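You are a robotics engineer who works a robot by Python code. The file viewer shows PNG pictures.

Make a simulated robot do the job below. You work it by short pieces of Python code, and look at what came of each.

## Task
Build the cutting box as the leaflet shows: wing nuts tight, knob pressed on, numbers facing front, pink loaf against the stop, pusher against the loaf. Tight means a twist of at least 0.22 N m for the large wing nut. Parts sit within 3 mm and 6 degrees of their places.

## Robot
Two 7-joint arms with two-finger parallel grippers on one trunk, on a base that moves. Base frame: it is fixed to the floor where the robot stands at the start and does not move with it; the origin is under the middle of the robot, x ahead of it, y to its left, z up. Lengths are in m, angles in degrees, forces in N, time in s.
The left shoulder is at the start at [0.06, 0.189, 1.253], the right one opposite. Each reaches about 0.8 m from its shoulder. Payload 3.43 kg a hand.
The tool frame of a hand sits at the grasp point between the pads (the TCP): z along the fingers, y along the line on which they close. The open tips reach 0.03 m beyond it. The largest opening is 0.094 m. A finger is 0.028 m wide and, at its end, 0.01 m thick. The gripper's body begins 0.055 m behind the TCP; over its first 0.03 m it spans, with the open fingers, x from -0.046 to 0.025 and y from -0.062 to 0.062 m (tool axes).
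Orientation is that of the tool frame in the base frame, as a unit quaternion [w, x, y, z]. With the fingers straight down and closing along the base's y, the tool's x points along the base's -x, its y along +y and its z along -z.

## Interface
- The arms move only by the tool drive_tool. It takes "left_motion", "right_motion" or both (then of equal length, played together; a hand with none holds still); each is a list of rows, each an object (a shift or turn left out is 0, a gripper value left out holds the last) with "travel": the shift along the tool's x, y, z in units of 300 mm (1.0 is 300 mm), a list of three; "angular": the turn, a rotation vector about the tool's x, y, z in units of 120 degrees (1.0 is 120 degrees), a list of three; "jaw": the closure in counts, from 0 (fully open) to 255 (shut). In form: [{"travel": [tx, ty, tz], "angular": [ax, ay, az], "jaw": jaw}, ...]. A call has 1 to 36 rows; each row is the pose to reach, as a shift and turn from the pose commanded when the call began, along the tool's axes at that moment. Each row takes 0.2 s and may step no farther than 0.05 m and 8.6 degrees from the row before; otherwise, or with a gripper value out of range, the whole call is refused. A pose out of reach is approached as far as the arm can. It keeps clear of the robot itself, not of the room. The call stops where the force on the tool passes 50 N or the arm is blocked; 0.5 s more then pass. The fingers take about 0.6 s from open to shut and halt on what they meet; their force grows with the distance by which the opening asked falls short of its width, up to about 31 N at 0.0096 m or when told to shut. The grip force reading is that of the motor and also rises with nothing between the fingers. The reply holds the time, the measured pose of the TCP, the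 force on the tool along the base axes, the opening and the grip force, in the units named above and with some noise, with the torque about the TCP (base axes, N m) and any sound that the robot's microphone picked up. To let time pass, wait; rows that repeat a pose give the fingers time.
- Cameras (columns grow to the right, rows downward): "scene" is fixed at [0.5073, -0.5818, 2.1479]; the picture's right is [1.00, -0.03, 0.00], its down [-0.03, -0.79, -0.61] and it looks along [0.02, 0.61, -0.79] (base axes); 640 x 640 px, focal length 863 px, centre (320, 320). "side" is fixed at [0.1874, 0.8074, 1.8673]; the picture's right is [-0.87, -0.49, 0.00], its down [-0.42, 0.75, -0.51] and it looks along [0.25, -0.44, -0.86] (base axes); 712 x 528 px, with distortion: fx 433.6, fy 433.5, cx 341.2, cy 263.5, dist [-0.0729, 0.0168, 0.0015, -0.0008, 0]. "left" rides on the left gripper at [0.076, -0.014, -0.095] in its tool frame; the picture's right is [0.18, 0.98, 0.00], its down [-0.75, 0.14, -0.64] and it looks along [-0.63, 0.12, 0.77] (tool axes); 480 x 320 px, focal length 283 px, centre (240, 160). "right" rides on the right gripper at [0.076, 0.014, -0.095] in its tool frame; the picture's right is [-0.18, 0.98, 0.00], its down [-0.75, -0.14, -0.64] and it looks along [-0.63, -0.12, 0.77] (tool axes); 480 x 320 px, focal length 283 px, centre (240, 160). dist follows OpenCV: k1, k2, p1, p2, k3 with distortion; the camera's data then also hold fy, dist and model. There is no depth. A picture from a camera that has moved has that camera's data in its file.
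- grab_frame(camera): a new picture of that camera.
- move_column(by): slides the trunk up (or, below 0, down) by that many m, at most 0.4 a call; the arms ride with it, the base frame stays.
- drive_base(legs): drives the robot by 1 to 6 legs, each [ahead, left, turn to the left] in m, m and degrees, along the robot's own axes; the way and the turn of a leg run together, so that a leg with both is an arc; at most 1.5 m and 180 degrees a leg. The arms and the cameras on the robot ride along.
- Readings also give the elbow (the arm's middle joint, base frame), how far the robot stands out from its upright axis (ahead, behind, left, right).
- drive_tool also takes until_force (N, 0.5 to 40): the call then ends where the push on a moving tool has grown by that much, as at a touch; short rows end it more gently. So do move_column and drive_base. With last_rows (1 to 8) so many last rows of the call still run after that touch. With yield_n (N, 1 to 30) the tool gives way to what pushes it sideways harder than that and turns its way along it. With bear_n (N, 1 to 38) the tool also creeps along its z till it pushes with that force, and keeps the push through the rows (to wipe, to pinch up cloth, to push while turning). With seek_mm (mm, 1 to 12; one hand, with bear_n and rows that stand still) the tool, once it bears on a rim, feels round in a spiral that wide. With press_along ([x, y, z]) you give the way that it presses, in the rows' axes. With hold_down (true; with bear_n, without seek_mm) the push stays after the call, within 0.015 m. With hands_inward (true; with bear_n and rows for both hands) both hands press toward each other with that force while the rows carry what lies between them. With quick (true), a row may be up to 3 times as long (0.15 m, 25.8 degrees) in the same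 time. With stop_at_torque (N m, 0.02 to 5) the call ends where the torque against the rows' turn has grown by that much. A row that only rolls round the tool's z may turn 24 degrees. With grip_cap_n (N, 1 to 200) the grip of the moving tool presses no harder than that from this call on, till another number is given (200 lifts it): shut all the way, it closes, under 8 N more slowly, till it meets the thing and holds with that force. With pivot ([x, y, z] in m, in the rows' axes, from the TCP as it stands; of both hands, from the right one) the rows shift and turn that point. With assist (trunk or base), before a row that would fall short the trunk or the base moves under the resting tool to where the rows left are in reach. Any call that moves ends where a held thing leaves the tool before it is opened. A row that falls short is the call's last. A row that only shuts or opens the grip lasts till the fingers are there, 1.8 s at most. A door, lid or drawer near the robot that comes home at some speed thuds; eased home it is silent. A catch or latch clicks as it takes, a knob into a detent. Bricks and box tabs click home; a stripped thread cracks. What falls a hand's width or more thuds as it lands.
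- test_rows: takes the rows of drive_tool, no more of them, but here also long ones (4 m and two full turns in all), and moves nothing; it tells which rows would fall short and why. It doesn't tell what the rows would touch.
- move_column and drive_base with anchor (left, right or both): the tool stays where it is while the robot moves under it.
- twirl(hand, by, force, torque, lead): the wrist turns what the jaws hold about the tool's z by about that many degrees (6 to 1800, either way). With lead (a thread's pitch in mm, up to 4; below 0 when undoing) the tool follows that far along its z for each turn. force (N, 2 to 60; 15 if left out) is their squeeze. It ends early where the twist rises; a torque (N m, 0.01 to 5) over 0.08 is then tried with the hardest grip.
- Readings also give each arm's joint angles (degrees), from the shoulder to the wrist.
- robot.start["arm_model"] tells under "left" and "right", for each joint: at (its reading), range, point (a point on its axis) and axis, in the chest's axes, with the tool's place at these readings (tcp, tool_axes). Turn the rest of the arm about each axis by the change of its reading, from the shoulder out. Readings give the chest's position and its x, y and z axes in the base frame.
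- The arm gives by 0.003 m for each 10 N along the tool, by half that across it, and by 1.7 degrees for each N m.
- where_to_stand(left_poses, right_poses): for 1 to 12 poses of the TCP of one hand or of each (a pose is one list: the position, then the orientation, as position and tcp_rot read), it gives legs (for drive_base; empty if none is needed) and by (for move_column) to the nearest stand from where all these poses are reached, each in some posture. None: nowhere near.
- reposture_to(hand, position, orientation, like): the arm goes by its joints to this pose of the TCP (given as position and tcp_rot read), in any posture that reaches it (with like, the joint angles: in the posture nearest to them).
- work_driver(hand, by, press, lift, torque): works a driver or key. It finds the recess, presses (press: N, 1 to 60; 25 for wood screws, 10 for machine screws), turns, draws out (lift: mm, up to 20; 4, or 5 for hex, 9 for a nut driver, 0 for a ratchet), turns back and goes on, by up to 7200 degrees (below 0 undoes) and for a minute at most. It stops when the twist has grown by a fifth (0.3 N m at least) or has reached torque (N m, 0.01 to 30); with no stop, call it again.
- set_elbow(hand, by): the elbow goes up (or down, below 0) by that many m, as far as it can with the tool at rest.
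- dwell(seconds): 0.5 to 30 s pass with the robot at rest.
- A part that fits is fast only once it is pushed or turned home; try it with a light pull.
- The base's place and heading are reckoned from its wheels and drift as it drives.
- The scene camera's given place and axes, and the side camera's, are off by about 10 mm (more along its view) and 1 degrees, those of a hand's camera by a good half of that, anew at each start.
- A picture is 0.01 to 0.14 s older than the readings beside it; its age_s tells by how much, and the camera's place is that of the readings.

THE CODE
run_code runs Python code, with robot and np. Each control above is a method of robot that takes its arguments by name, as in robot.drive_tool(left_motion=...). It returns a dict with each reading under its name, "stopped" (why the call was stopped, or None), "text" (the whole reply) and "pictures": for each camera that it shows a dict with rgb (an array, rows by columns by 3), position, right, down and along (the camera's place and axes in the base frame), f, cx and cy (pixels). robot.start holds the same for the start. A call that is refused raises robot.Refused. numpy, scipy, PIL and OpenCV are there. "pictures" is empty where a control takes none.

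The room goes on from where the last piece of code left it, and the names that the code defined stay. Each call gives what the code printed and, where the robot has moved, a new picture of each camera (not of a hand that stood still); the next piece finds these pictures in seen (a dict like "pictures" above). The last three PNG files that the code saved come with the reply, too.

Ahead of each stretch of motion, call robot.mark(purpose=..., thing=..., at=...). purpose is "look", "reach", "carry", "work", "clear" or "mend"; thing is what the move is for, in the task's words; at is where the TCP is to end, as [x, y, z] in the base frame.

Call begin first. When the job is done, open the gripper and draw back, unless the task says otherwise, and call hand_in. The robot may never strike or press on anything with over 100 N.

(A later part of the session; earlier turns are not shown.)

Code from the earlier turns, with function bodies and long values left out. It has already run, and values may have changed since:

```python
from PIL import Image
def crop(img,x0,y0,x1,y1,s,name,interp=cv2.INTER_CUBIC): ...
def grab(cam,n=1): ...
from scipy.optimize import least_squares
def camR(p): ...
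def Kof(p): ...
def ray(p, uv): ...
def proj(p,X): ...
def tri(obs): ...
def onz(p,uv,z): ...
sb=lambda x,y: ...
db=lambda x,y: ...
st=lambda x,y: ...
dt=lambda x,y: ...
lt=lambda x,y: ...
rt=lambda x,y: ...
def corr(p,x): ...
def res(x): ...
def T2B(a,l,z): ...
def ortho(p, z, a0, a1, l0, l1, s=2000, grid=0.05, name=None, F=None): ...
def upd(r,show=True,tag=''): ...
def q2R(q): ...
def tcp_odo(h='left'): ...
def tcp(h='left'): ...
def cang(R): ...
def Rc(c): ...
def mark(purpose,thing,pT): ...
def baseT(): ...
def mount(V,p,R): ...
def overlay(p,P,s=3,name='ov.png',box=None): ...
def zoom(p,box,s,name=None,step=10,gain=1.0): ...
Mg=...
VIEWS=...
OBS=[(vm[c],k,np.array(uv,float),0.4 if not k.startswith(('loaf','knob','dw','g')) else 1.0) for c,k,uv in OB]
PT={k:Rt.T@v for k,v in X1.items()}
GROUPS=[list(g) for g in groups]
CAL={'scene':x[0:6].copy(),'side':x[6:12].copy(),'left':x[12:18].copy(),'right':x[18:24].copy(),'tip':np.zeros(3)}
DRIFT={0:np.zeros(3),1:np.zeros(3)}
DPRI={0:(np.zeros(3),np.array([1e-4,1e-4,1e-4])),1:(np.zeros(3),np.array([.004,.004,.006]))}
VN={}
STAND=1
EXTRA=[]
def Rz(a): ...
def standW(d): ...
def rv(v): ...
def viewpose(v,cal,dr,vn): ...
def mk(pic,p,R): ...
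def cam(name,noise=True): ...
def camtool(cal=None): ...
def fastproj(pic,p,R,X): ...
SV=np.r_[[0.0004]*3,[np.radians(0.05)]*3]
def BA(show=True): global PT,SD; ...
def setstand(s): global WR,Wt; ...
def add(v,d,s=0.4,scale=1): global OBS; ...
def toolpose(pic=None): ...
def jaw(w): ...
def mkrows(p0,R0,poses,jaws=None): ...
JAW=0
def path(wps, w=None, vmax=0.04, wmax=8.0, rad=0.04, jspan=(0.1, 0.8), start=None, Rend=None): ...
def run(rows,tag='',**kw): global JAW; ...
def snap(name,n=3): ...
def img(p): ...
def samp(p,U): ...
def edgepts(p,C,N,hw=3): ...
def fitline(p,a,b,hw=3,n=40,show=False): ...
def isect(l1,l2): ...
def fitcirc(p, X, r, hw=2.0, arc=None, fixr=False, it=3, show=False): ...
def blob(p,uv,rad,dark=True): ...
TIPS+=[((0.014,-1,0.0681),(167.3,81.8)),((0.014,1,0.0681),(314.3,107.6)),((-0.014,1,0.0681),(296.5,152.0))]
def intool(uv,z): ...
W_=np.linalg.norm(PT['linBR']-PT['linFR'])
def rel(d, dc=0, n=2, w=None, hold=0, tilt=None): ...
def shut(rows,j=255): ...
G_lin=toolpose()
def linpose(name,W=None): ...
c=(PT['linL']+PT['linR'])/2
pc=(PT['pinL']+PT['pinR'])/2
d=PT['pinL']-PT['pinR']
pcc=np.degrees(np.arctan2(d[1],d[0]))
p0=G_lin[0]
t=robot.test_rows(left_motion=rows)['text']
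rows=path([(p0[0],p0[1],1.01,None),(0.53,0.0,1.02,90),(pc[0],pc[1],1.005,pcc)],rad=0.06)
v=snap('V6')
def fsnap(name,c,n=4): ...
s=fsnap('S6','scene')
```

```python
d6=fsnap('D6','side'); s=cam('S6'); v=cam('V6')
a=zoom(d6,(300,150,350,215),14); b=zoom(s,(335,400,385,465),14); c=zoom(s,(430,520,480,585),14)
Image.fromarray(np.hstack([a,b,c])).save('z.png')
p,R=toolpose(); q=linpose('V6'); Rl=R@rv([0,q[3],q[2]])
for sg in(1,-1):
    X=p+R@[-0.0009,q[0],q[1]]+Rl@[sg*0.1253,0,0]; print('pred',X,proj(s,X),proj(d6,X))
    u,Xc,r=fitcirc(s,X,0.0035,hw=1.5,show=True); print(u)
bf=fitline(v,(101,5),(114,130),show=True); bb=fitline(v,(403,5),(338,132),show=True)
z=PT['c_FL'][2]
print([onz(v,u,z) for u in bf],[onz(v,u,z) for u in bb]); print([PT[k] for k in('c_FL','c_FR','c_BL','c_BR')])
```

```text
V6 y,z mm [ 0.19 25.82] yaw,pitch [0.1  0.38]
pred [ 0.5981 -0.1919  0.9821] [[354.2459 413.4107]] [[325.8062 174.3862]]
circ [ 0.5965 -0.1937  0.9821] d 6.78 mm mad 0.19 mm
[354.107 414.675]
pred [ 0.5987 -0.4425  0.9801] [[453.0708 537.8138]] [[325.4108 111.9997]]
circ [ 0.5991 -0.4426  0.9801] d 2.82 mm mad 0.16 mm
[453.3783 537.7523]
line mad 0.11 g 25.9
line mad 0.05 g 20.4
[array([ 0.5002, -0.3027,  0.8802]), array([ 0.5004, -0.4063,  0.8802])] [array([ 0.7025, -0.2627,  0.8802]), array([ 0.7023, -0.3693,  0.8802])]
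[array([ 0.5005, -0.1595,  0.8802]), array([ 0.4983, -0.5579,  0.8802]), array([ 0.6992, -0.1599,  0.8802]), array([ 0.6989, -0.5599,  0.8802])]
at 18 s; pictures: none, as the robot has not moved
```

View /workdir/runs/start0/z.png

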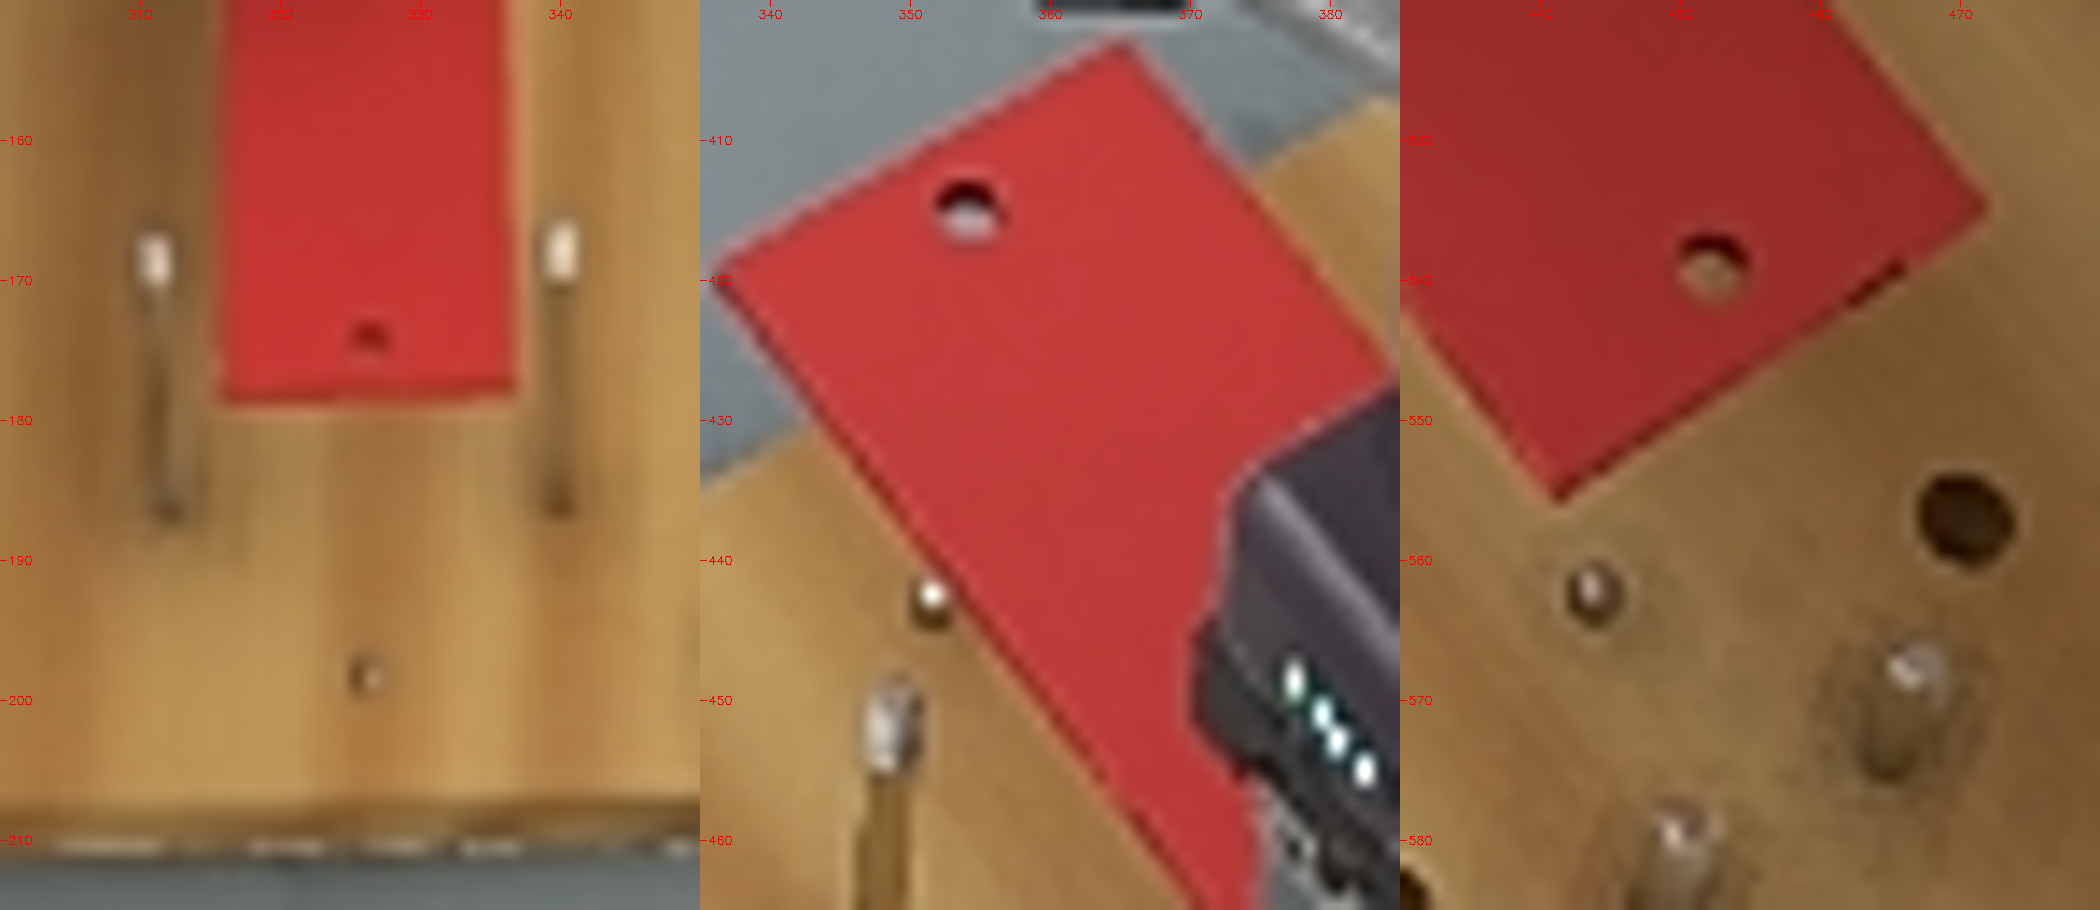

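```python
import inspect
LINES=[]; TOOLPT=[]
def BA(show=True):
    global PT,SD
    ps=sorted(set(o[1] for o in OBS)); vs=sorted(set(o[0] for o in OBS)|set(o[0] for o in LINES)|set(o[0] for o in TOOLPT),key=list(VIEWS).index)
    hv=[v for v in vs if VIEWS[v]['cam']=='left']; sts=sorted(DRIFT)
    for k in ps:
        if k not in PT: PT[k]=tri([(cam(o[0]),o[2]) for o in OBS if o[1]==k])[0]
    blocks=[('c',c) for c in('scene','side','left','right','tip')]+[('d',s) for s in sts]+[('v',v) for v in hv]+[('p',k) for k in ps]
    val={'c':CAL,'d':DRIFT,'v':VN,'p':PT}
    for v in hv: VN.setdefault(v,np.zeros(6))
    off={};n=0
    for t,k in blocks: off[t,k]=slice(n,n+len(val[t][k])); n+=len(val[t][k])
    x=np.concatenate([val[t][k] for t,k in blocks]); F=[]
    def vb(v): V=VIEWS[v]; return [('c',V['cam'])]+([('d',V['stand']),('v',v)] if V['cam']=='left' else [])
    def vp(x,v):
        V=VIEWS[v]; left=V['cam']=='left'
        return viewpose(V,{V['cam']:x[off['c',V['cam']]]},{V['stand']:x[off['d',V['stand']]]} if left else None,x[off['v',v]] if left else None)
    P=lambda x,k:x[off['p',k]]
    for v in vs:
        ob=[o for o in OBS if o[0]==v]
        if not ob: continue
        uv=np.array([o[2] for o in ob]); sg=np.array([o[3] for o in ob])[:,None]
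        def fn(x,v=v,ob=ob,uv=uv,sg=sg): return ((fastproj(VIEWS[v]['pic'],*vp(x,v),np.array([P(x,o[1]) for o in ob]))-uv)/sg).ravel()
        F.append((vb(v)+[('p',k) for k in set(o[1] for o in ob)],fn,True,('o',v,ob)))
    for v,k1,k2,l,sg in LINES:
        pic=VIEWS[v]['pic']; ds=np.array([camR(pic).T@ray(pic,u)[1] for u in l])
        def fn(x,v=v,k1=k1,k2=k2,ds=ds,sg=sg,f=pic['f']):
            p,R=vp(x,v); nn=R.T@np.cross(P(x,k1)-p,P(x,k2)-p); return ds@nn/np.linalg.norm(nn)*f/sg
        F.append((vb(v)+[('p',k1),('p',k2)],fn,True,('l',v,k1,k2)))
    for v,k,xt,sg in TOOLPT:
        def fn(x,v=v,k=k,xt=xt,sg=sg):
            p,R=vp(x,v); c=x[off['c','left']]; pc,Rc_=Mg[0]+Mg[1]@c[:3],Mg[1]@rv(c[3:])
            return (pc+Rc_@(R.T@(P(x,k)-p))-xt)/sg
        F.append((vb(v)+[('p',k)],fn,True,('t',v,k)))
    for c in('scene','side','left','right'):
        s=(1 if c in('scene','side') else 0.55)*np.r_[0.007,0.007,0.012,[np.radians(0.7)]*3]
        F.append(([('c',c)],lambda x,c=c,s=s:x[off['c',c]]/s,False,None))
    F.append(([('c','tip')],lambda x:x[off['c','tip']]/np.array([0.0005,0.002,0.001]),False,None))
    def tipfn(x):
        t=x[off['c','tip']]; ct=camtool({'left':x[off['c','left']]})
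        X=np.array([[a+np.sign(a)*t[0],s*(w/2+t[1]),0.03+t[2]] for (a,s,w),_ in TIPS])
        return ((proj(ct,X)-np.array([u for _,u in TIPS]))/0.7).ravel()
    F.append(([('c','tip'),('c','left')],tipfn,False,None))
    for s in sts: F.append(([('d',s)],lambda x,s=s:(x[off['d',s]]-DPRI[s][0])/DPRI[s][1],False,None))
    for v in hv: F.append(([('v',v)],lambda x,v=v:x[off['v',v]]/SV,False,None))
    for g in GROUPS:
        g=[k for k in g if k in ps]
        if len(g)>1:
            def gf(x,g=g): z=np.array([P(x,k)[2] for k in g]); return (z-z.mean())/0.0002
            F.append(([('p',k) for k in g],gf,False,None))
    for ks,f in EXTRA:
        if all(k in ps for k in ks): F.append(([('p',k) for k in ks],lambda x,ks=ks,f=f:np.atleast_1d(f(*[P(x,k) for k in ks])),False,('e',ks)))
    for k in ps: F.append(([('p',k)],lambda x,k=k,p0=PT[k].copy():(P(x,k)-p0)/0.05,False,None))
    for it in range(8):
        H=np.zeros((n,n));g=np.zeros(n)
        for bl,fn,rob,_ in F:
            r=fn(x); idx=np.concatenate([np.arange(off[b].start,off[b].stop) for b in bl]); J=np.zeros((len(r),len(idx)))
            for j,i in enumerate(idx):
                x[i]+=1e-6; J[:,j]=(fn(x)-r)/1e-6; x[i]-=1e-6
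            w=1/np.sqrt(1+(r/2)**2) if rob else np.ones(len(r))
            H[np.ix_(idx,idx)]+=J.T@(J*w[:,None]); g[idx]+=J.T@(r*w)
        dx=-np.linalg.solve(H,g); x+=dx
        if np.abs(dx).max()<2e-5: break
    sd=np.sqrt(np.diag(np.linalg.inv(H)))
    for t,k in blocks: val[t][k]=x[off[t,k]].copy()
    SD={b:sd[off[b]] for b in blocks}; setstand(STAND)
    if show:
        c='left'; print(c,(CAL[c][:3]*1e3).round(1),np.degrees(CAL[c][3:]).round(2),'+-',(SD['c',c][:3]*1e3).round(1),np.degrees(SD['c',c][3:]).round(2),'tip',(CAL['tip']*1e3).round(1),np.abs(tipfn(x)).max().round(1),'cam',camtool()['position'])
        print('drift',{s:np.r_[DRIFT[s][:2]*1e3,np.degrees(DRIFT[s][2])].round(2) for s in sts[-2:]})
        for v in hv[-2:]: print(v,(VN[v][:3]*1e3).round(2),np.degrees(VN[v][3:]).round(3))
        for bl,fn,rob,info in F:
            if info is None: continue
            r=fn(x)
            if info[0]=='o':
                bad=[(o[1],(rr*o[3]).round(1)) for o,rr in zip(info[2],r.reshape(-1,2)) if np.abs(rr).max()>2.5]
                if bad: print('  bad',info[1],bad)
            elif np.abs(r).max()>2.5: print('  bad',info,r.round(1))
def unit(v): return v/np.linalg.norm(v)
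def pairc(F_,B_,L,R_):
    u=unit((L-R_)[:2]); n=np.array([u[1],-u[0]]); return np.array([((F_+B_)/2-L)[:2]@n,(B_-F_)[:2]@u])/1.5e-4
for f,b in(('c_FL','c_BL'),('c_FR','c_BR'),('h_FL','h_BL'),('h_FR','h_BR'),('sFLt','sBLt'),('sFRt','sBRt')): EXTRA.append(((f,b,'pinL','pinR'),pairc))
dd=lambda a,b:np.linalg.norm((a-b)[:2])
eq=lambda a,b,c,d:(dd(a,b)-dd(c,d))/1.5e-4
EXTRA+=[(('c_FL','c_BL','c_FR','c_BR'),eq)]+[((f,b,'h_FL','h_BL'),eq) for f,b in(('h_FR','h_BR'),('sFLt','sBLt'),('sFRt','sBRt'))]
EXTRA+=[((s+'t',s+'b'),lambda a,b:(a-b)[:2]/1e-4) for s in('sFL','sBL','sFR','sBR')]
EXTRA+=[(('pinL','pinR'),lambda a,b:(a-b)[2]/1e-4),(('pinL','h_FL'),lambda a,b:((a-b)[2]-0.0018)/7e-4)]
EXTRA+=[(('linL','linR','pinL','pinR'),eq),(('LW1big','LW1sm','sFLt','h_FL'),eq),(('LW2big','LW2sm','sFLt','h_FL'),eq),(('SW1big','SW1sm','sFRt','h_FR'),eq),(('SW2big','SW2sm','sFRt','h_FR'),eq)]
s0=cam('S0'); d0=cam('D0')
def ln(v,k1,k2,t0=0.05,t1=0.95,hw=1.5,sg=0.3):
    c=cam(v); a,b=PT[k1],PT[k2]; U=proj(c,[a+(b-a)*t0,a+(b-a)*t1]); return fitline(c,U[0],U[1],hw)
LINES+=[('V6','c_FL','c_FR',bf,0.4),('V6','c_BL','c_BR',bb,0.4)]
add('S0',{'pinL':(351.6,443.0),'pinR':(443.9,562.4)},0.25)
add('S6',{'l6L':(354.1,414.8),'l6R':(452.3,538.8)},0.25); add('D6',{'l6L':(326.4,174.3)},0.4)
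for k,sg in(('l6L',1),('l6R',-1)):
    xt=np.array([-0.0009,q[0],q[1]])+rv([0,q[3],q[2]])@[sg*0.1253,0,0]; PT[k]=p+R@xt
    TOOLPT.append(('V6',k,xt,np.array([0.001,0.0004,0.001])))
EXTRA+=[(('l6L','l6R','pinL','pinR'),eq)]
BA()
for k in('pinL','pinR','l6L','l6R','h_FL','h_BL','h_FR','h_BR','sFLt','sBLt','sFRt','sBRt','c_FL','c_BR','w4'): print(k,PT[k],SD['p',k])
print(toolpose())
```

```text
left [-0.4 -0.7  6.9] [ 0.27  0.55 -0.07] +- [0.3 0.6 1. ] [0.12 0.11 0.07] tip [-0.3  0.5 -0.3] 0.9 cam [ 0.0722 -0.0137 -0.0893]
drift {0: array([ 0.,  0., -0.]), 1: array([-1.8 ,  0.77,  0.45])}
V3 [ 0.09 -0.16 -0.02] [-0.01  -0.005  0.009]
V6 [-0.19 -0.15 -0.64] [ 0.003  0.024 -0.004]
pinL [ 0.6009 -0.1891  0.8829] [0.0011 0.001  0.0011]
pinR [ 0.6006 -0.439   0.8829] [0.0015 0.0013 0.0011]
l6L [ 0.598  -0.1927  0.9809] [0.0011 0.0009 0.0009]
l6R [ 0.5984 -0.4426  0.98  ] [0.0015 0.0012 0.0009]
h_FL [ 0.56   -0.4093  0.881 ] [0.0015 0.0012 0.0011]
h_BL [ 0.6411 -0.4094  0.881 ] [0.0015 0.0012 0.0011]
h_FR [ 0.56   -0.4543  0.881 ] [0.0016 0.0012 0.0011]
h_BR [ 0.6411 -0.4544  0.881 ] [0.0015 0.0013 0.0011]
sFLt [ 0.5603 -0.2343  0.966 ] [0.0012 0.001  0.0011]
sBLt [ 0.6414 -0.2344  0.966 ] [0.0012 0.001  0.0011]
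sFRt [ 0.5599 -0.5294  0.966 ] [0.0017 0.0013 0.0011]
sBRt [ 0.641  -0.5295  0.966 ] [0.0017 0.0014 0.0011]
c_FL [ 0.5013 -0.1594  0.8809] [0.0012 0.0009 0.001 ]
c_BR [ 0.7002 -0.5588  0.881 ] [0.0017 0.0016 0.0011]
w4 [0.7515 0.0518 0.8647] [0.0011 0.001  0.0011]
(array([ 0.5983, -0.3161,  1.0069]), array([[-0.0036,  1.    , -0.0049],
       [ 1.    ,  0.0036,  0.0012],
       [ 0.0012, -0.0049, -1.    ]]))
at 18 s; pictures: none, as the robot has not moved
```

```python
run(rel([0.00255,0.0036,-0.0865],-0.16,5),'lower liner'); v=snap('V7'); s=fsnap('S7','scene'); d=fsnap('D7','side')
p,R=toolpose(); q=linpose('V7'); Rl=R@rv([0,q[3],q[2]])
def two(c,u,r=14,s=24): return zoom(c,(int(u[0])-r,int(u[1])-r,int(u[0])+r,int(u[1])+r),s,step=5)
ims=[]
for sg in(1,-1):
    X=p+R@[-0.0009,q[0],q[1]]+Rl@[sg*0.1253,0,0]; print('pred',X,proj(s,X),proj(d,X)); ims.append(two(s,proj(s,X)[0]))
    if sg==1: ims.append(two(d,proj(d,X)[0]))
Image.fromarray(np.hstack(ims)).save('z.png'); overlay(v,PT,3,'v.png');
```

```text
lower liner | t 19.6 stop: None | T [ 0.6046 -0.3111  0.9213] c 89.89 tilt [-0.16  0.04] F [ 0.8  0.8 -1.1] M [0.03 0.04 0.01] w 0.0567 g 17.6 j7 -63.4
    cam-derived [ 0.6039 -0.3122  0.9206] c 89.73 tilt [-0.1  -0.15] rows 5
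V7 y,z mm [-0.04 25.59] yaw,pitch [ 0.47 -1.37]
pred [ 0.6055 -0.1879  0.8917] [[353.8564 438.5309]] [[324.4893 196.8464]]
pred [ 0.6022 -0.4384  0.8983] [[445.6265 557.6152]] [[325.4998 133.4581]]
at 20 s; pictures: scene, left, side, v.png
```

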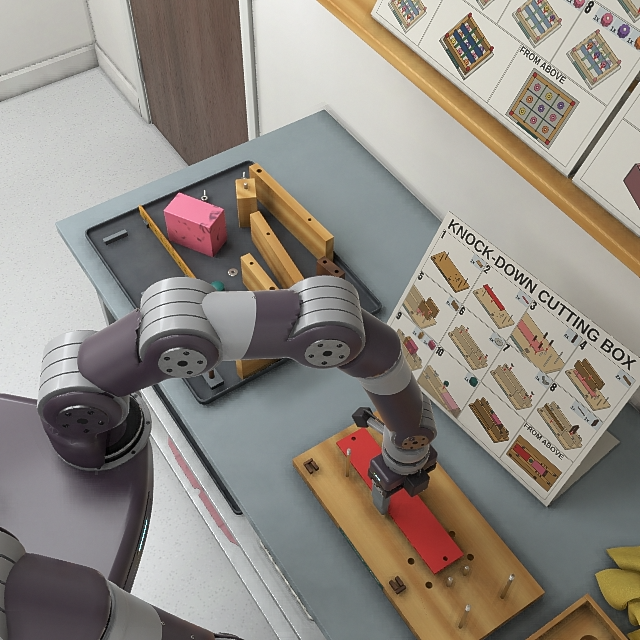

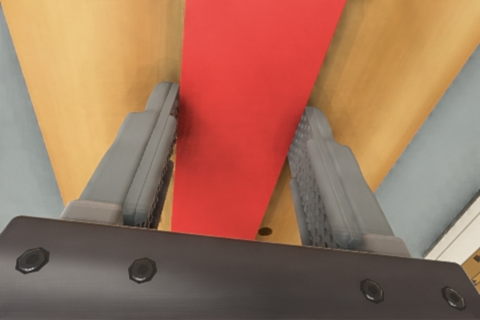

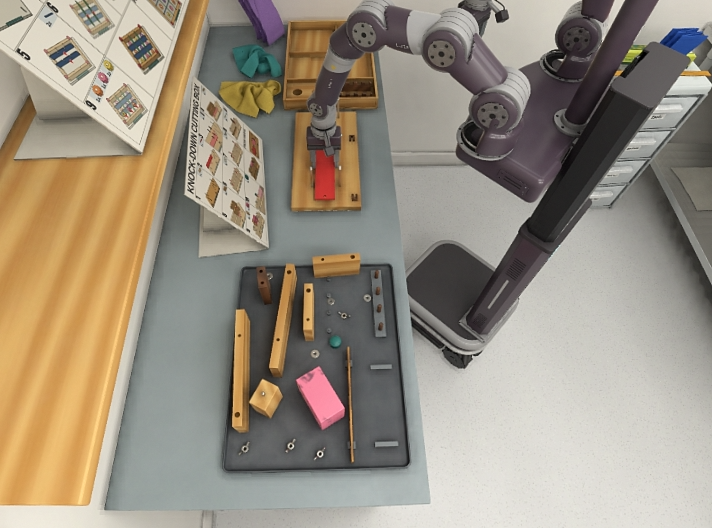

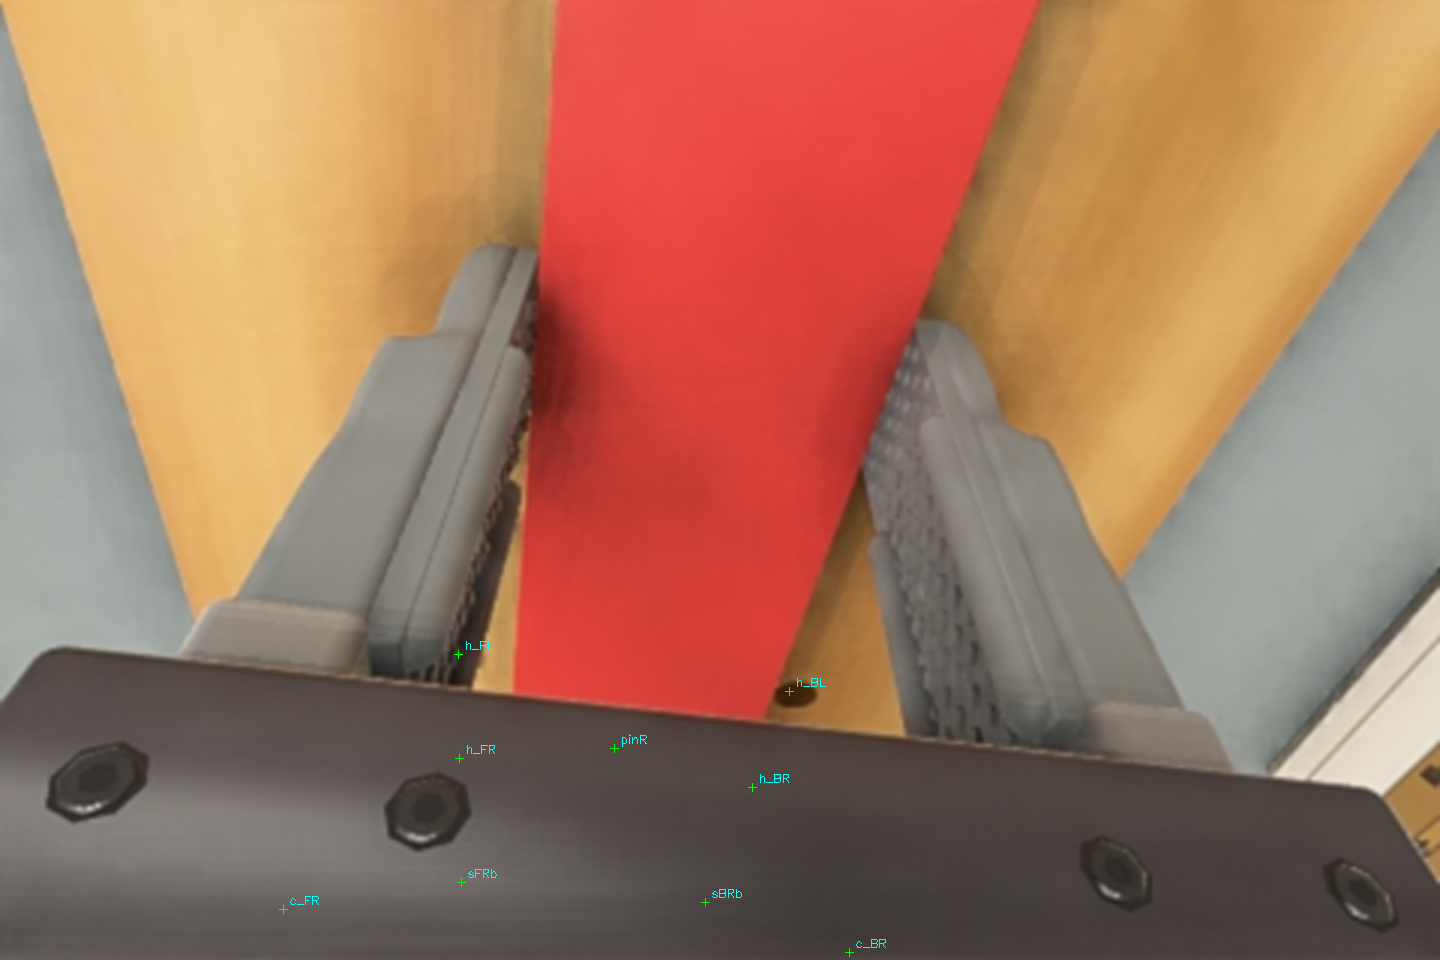

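```python
SV=np.r_[[0.0009]*3,[np.radians(0.1)]*3]
Image.fromarray(np.hstack(ims)).save('z2.png')
bf7=fitline(v,(2,5),(63,198),hw=3,show=True); bb7=fitline(v,(477,46),(379,187),hw=3,show=True)
LINES+=[('V7','c_FL','c_FR',bf7,0.4),('V7','c_BL','c_BR',bb7,0.4)]
add('V7',{'h_BL':fitcirc(v,PT['h_BL']+[0.0015,-0.001,0],0.005,hw=2.5,show=True)[0]},0.3)
for nm in('V5','V6','V7'):
    c=cam(nm); print(nm,np.round(fitline(c,(184.5,5),(171,222),hw=3),2).ravel(),np.round(fitline(c,(345,5),(257,233),hw=3),2).ravel())
```

```text
line mad 0.07 g 22.9
line mad 0.05 g 13.2
circ [ 0.6428 -0.4105  0.881 ] d 10.74 mm mad 0.08 mm
V5 [185.27   5.05 170.64 221.98] [345.05   5.02 257.22 233.08]
V6 [185.38   5.06 171.53 222.03] [345.03   5.01 256.81 232.93]
V7 [185.72   5.09 169.49 221.89] [344.67   4.87 257.1  233.04]
at 20 s; pictures: none, as the robot has not moved
```

View /workdir/runs/start0/z.png

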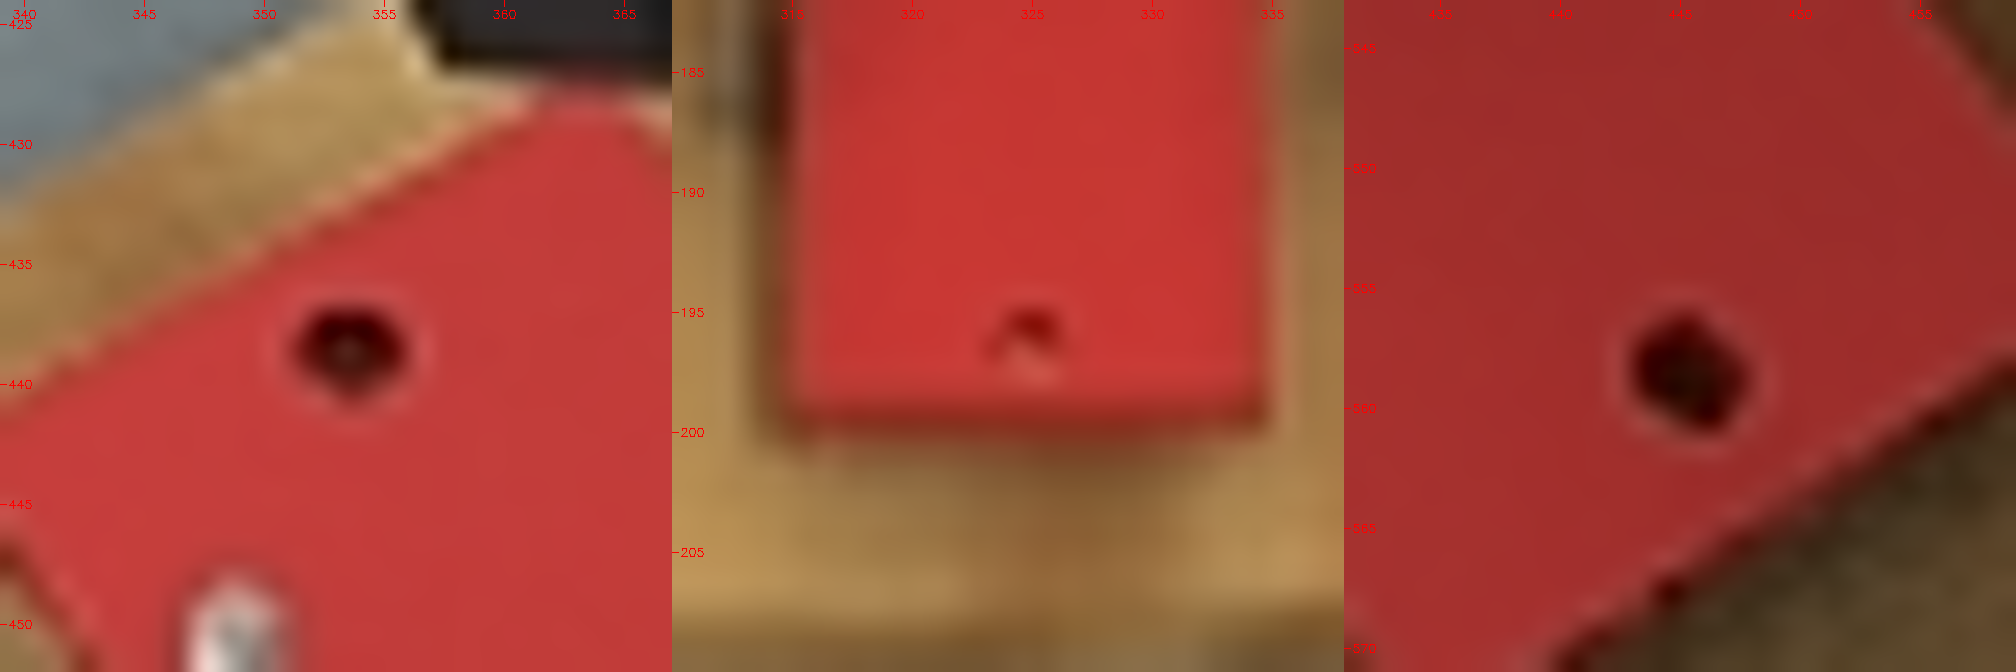

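```python
uL=blob(s,(353.6,438.7),4.5); uR=blob(s,(445.3,558.5),4.5); print(uL,uR)
add('S7',{'l7L':uL,'l7R':uR},0.2); add('D7',{'l7L':(324.8,196.5)},0.3)
q=np.array([0.0001,0.0255,np.radians(0.15),0.0])
for k,sg in(('l7L',1),('l7R',-1)):
    xt=np.array([-0.0009,q[0],q[1]])+rv([0,q[3],q[2]])@[sg*0.1253,0,0]; PT[k]=p+R@xt
    TOOLPT.append(('V7',k,xt,np.array([0.001,0.0004,0.001])))
EXTRA+=[(('l7L','l7R','pinL','pinR'),eq),(('l7L','l7R','l6L','l6R'),lambda a,b,c,d:((a-b)[2]-(c-d)[2])/7e-4)]
BA()
for k in('pinL','l7L','pinR','l7R','h_FL'): print(k,PT[k],SD['p',k])
def toolv(name):
    c=cam(name); ct=camtool(); R=camR(c)@camR(ct).T; return c['position']-R@ct['position'],R
for nm in('V3','V6','V7'):
    p_,R_=toolv(nm); print(nm,p_,cang(R_),np.degrees(R_[:2,2]))
```

```text
[353.6357 438.4857] [445.3753 558.5773]
left [-0.4 -1.1  7.8] [ 0.21  0.5  -0.04] +- [0.3 0.6 0.9] [0.12 0.12 0.08] tip [-0.4  0.2 -0.1] 0.7 cam [ 0.0718 -0.0136 -0.0883]
drift {0: array([ 0.,  0., -0.]), 1: array([-1.9 ,  0.76,  0.38])}
V6 [ 0.03 -0.25 -1.04] [-0.023  0.018 -0.015]
V7 [-0.41 -0.19 -1.15] [ 0.01   0.039 -0.041]
pinL [ 0.6008 -0.189   0.8827] [0.0014 0.0013 0.001 ]
l7L [ 0.6042 -0.1884  0.8936] [0.0015 0.0013 0.0009]
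pinR [ 0.6002 -0.4387  0.8827] [0.0019 0.0015 0.001 ]
l7R [ 0.6019 -0.4381  0.894 ] [0.0018 0.0015 0.0009]
h_FL [ 0.5597 -0.409   0.8808] [0.0018 0.0015 0.0009]
V3 [0.4706 0.3772 0.9683] 89.95745755201727 [ 0.1762 -0.0178]
V6 [ 0.5978 -0.3166  1.0059] 90.11390013715791 [-0.3012  0.0442]
V7 [ 0.6029 -0.3125  0.9194] 89.6095354235244 [-0.1372 -0.1363]
at 20 s; pictures: none, as the robot has not moved
```

```python
def lincheck(n):
    v=snap('V%s'%n); s=fsnap('S%s'%n,'scene'); d=fsnap('D%s'%n,'side'); p,R=toolpose(); ims=[]
    bf=fitline(v,*proj(v,[PT['c_FL']+[0,-0.15,0],PT['c_FL']+[0,-0.23,0]]),hw=4); bb=fitline(v,*proj(v,[PT['c_BL']+[0,-0.135,0],PT['c_BL']+[0,-0.21,0]]),hw=4)
    LINES.extend([('V%s'%n,'c_FL','c_FR',bf,0.4),('V%s'%n,'c_BL','c_BR',bb,0.4)])
    for k,sg in(('l%sL'%n,1),('l%sR'%n,-1)):
        xt=np.array([-0.0009,q[0],q[1]])+rv([0,q[3],q[2]])@[sg*0.1253,0,0]; PT[k]=p+R@xt
        TOOLPT.append(('V%s'%n,k,xt,np.array([0.001,0.0004,0.001])))
        u=blob(s,proj(s,PT[k])[0],5); u=blob(s,u,4.5); add('S%s'%n,{k:u},0.3); print(k,u); ims.append(two(s,u))
        if sg==1: ims.append(two(d,proj(d,PT[k])[0]))
    Image.fromarray(np.hstack(ims)).save('z%s.png'%n)
    BA()
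    for k in('L','R'): print(k,((PT['l%s%s'%(n,k)]-PT['pin'+k])*1e3).round(1))
    p_,R_=toolv('V%s'%n); print(p_,cang(R_))
run(rel([-0.00255,-0.0006,-0.003],0.39,2),'align liner'); lincheck(8)
```

```text
align liner | t 20.4 stop: None | T [ 0.6014 -0.3125  0.9186] c 90.17 tilt [-0.1  -0.06] F [ 0.7 -0.6 -1. ] M [-0.05 -0.02 -0.02] w 0.0567 g 17.8 j7 -62.8
    cam-derived [ 0.6007 -0.3117  0.9175] c 90.11 tilt [-0.24 -0.11] rows 2
l8L [351.4982 440.3962]
l8R [444.209  559.8345]
left [-0.4 -1.1  7.7] [ 0.2   0.51 -0.04] +- [0.3 0.5 0.9] [0.11 0.11 0.08] tip [-0.4  0.3 -0.1] 0.7 cam [ 0.0719 -0.0136 -0.0884]
drift {0: array([ 0.,  0., -0.]), 1: array([-1.98,  0.69,  0.37])}
V7 [-0.28 -0.12 -1.11] [ 0.012  0.035 -0.035]
V8 [-0.41 -0.27 -0.18] [-0.011  0.017 -0.012]
L [-0.6  0.7  8.4]
R [-0.2  0.5  9.3]
[ 0.6001 -0.3121  0.9173] 90.09449498613489
at 20 s; pictures: scene, side
```

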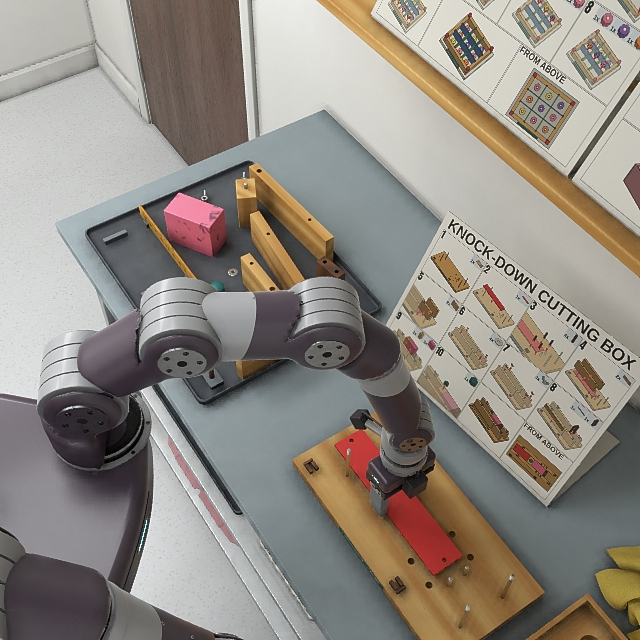

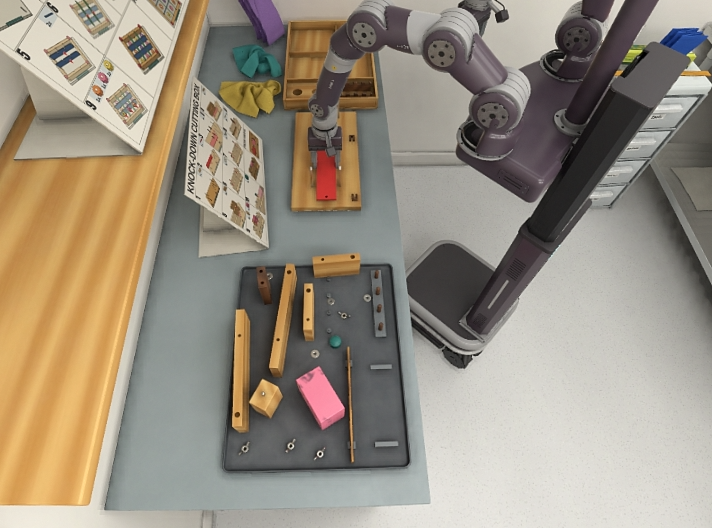

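```python
run(rel([0.0003,-0.0005,-0.010],0,5),'seat liner',until_force=6); lincheck(9); Image.open('z9.png').save('zz.png')
```

```text
seat liner | t 21.9 stop: stopped in row 5 (left hand): the force on the tool changed by as much as was asked; the commanded pose now lies on the row's line, as far along as the tool got | T [ 0.6008 -0.3123  0.9132] c 90.06 tilt [-0.1  -0.06] F [-0.3  0.6  0.8] M [ 0.13 -0.13 -0.01] w 0.0567 g 17.3 j7 -62.6
    ["stopped in row 5 (left hand): the force on the tool changed by as much as was asked; the commanded pose now lies on the row's line, as far along as the tool got"]
    cam-derived [ 0.6004 -0.3126  0.9129] c 90.14 tilt [ 0.01 -0.05] rows 5
l9L [351.5271 440.9707]
l9R [443.9707 559.8138]
left [-0.3 -1.2  8. ] [ 0.2   0.47 -0.04] +- [0.3 0.5 0.8] [0.11 0.11 0.08] tip [-0.4  0.2  0. ] 0.7 cam [ 0.0719 -0.0135 -0.0881]
drift {0: array([ 0.,  0., -0.]), 1: array([-1.92,  0.61,  0.36])}
V8 [-0.41 -0.46 -0.12] [-0.015  0.007 -0.01 ]
V9 [-0.03  0.51 -0.35] [ 0.006  0.049 -0.007]
L [-0.2  1.3  4.6]
R [0.4 1.6 5.4]
[ 0.6003 -0.3122  0.9125] 90.12411970537681
at 22 s; pictures: scene, left, side
```

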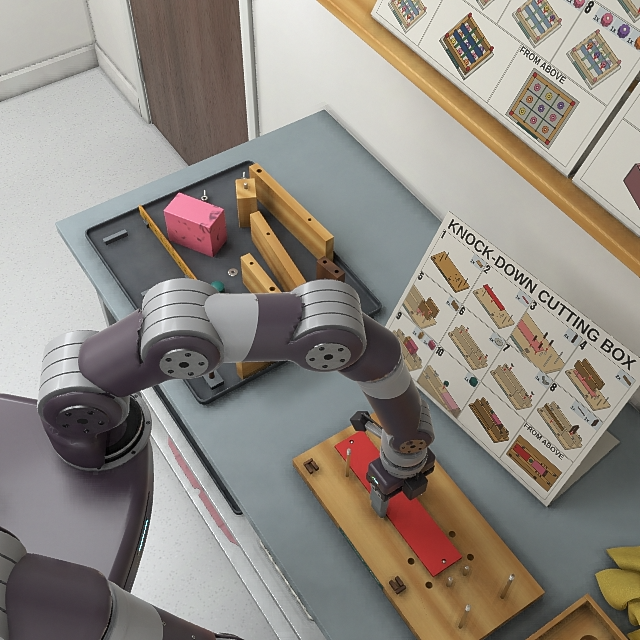

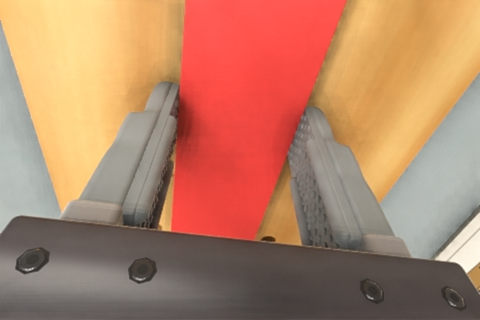

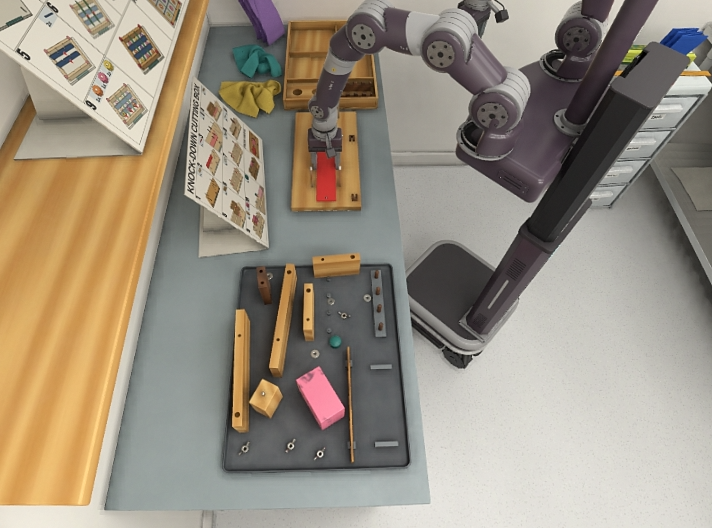

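View /workdir/runs/start0/zz.png

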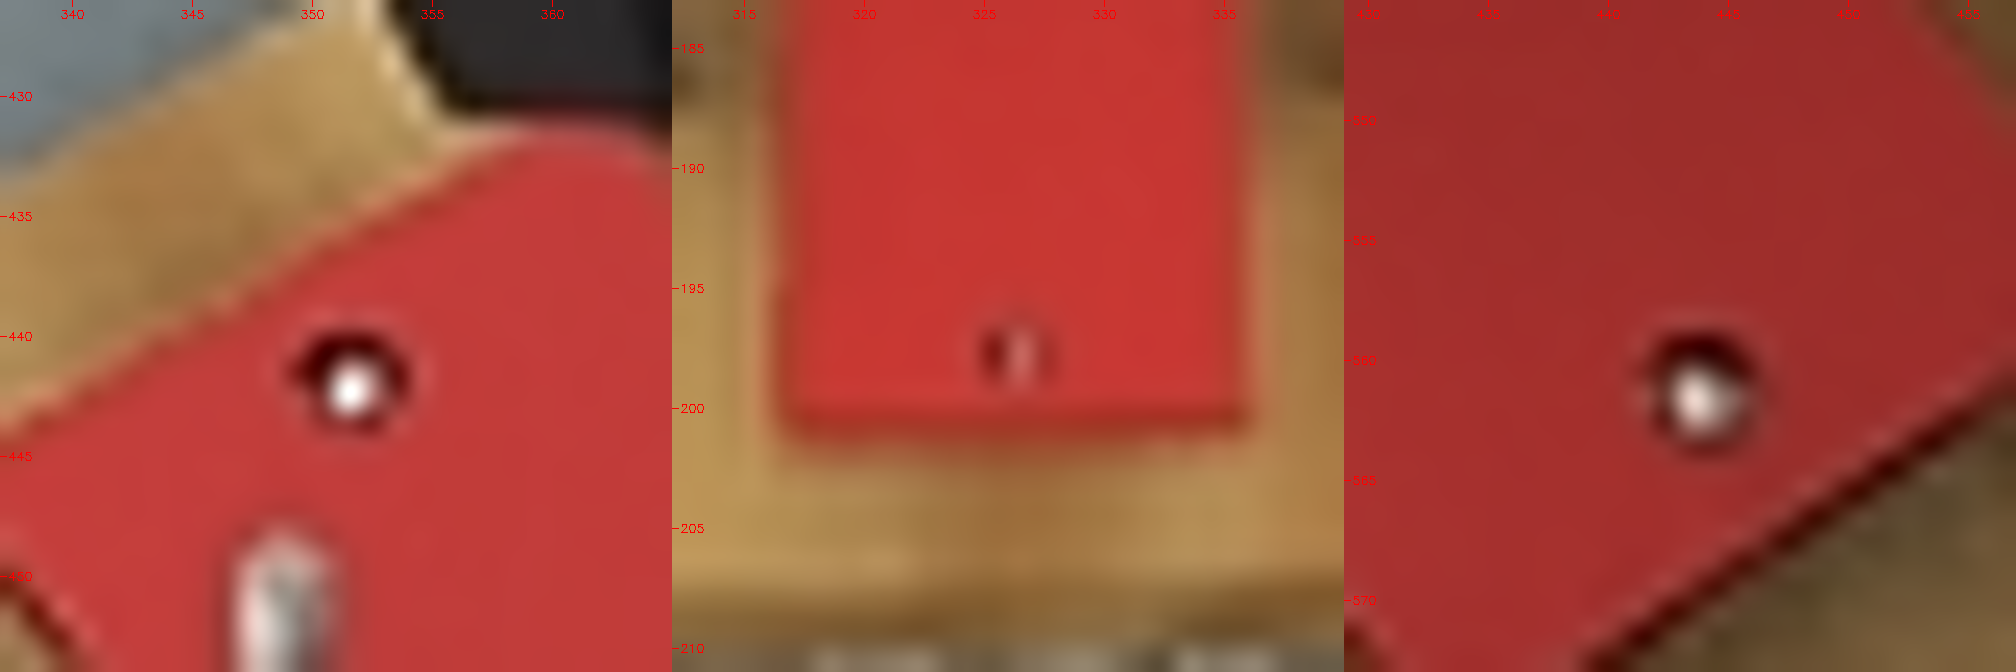

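```python
OBS=[o for o in OBS if not o[1].startswith('l9')]; TOOLPT=[t for t in TOOLPT if not t[1].startswith('l9')]
for k in('dw1','dw3','dw4'): print(k,PT[k])
def opening(w,n=1): return [{'travel':[0,0,0],'angular':[0,0,0],'jaw':jaw(w)}]*n
p,R=toolpose()
mark('clear','red liner strip',[p[0],p[1],1.01])
run(opening(0.066),'open')
dw=PT['dw4']
mark('reach','dowel',[dw[0],dw[1],0.955])
rows=path([(p[0],p[1],1.02,None),(0.52,-0.1,1.02,140),(dw[0],dw[1],1.0,180),(dw[0],dw[1],0.955,180)],w=0.024,jspan=(0.25,0.8),rad=0.05)
t=robot.test_rows(left_motion=rows)['text']; print(t)
if 'short' not in t:
    run(rows,'to dowel'); v=snap('V10'); overlay(v,PT,3,'v.png'); s=fsnap('S10','scene')
    Image.fromarray(np.hstack([two(s,(351,442)),two(s,(444,561))])).save('z.png')
```

```text
dw1 [0.4703 0.2092 0.9015]
dw3 [0.4715 0.1123 0.9031]
dw4 [0.4709 0.0656 0.9016]
open | t 22.5 stop: None | T [ 0.6004 -0.3123  0.9132] c 90.05 tilt [-0.1  -0.06] F [ 0.6 -0.7  0.4] M [-0.02  0.   -0.01] w 0.0664 g 0.1 j7 -62.5
    cam-derived [ 0.6    -0.3127  0.9129] c 90.14 tilt [-0.02 -0.02] rows 1
every row is in reach
to dowel | t 26.4 stop: None | T [0.4731 0.0673 0.9563] c 179.91 tilt [-0.19  0.17] F [-0.3 -0.3  0. ] M [ 0.02 -0.01 -0.02] w 0.0237 g 0.0 j7 -33.4
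    cam-derived [0.4703 0.0649 0.9541] c 179.82 tilt [-0.35  0.15] rows 17
at 26 s; pictures: scene, left, side, v.png, z.png
```

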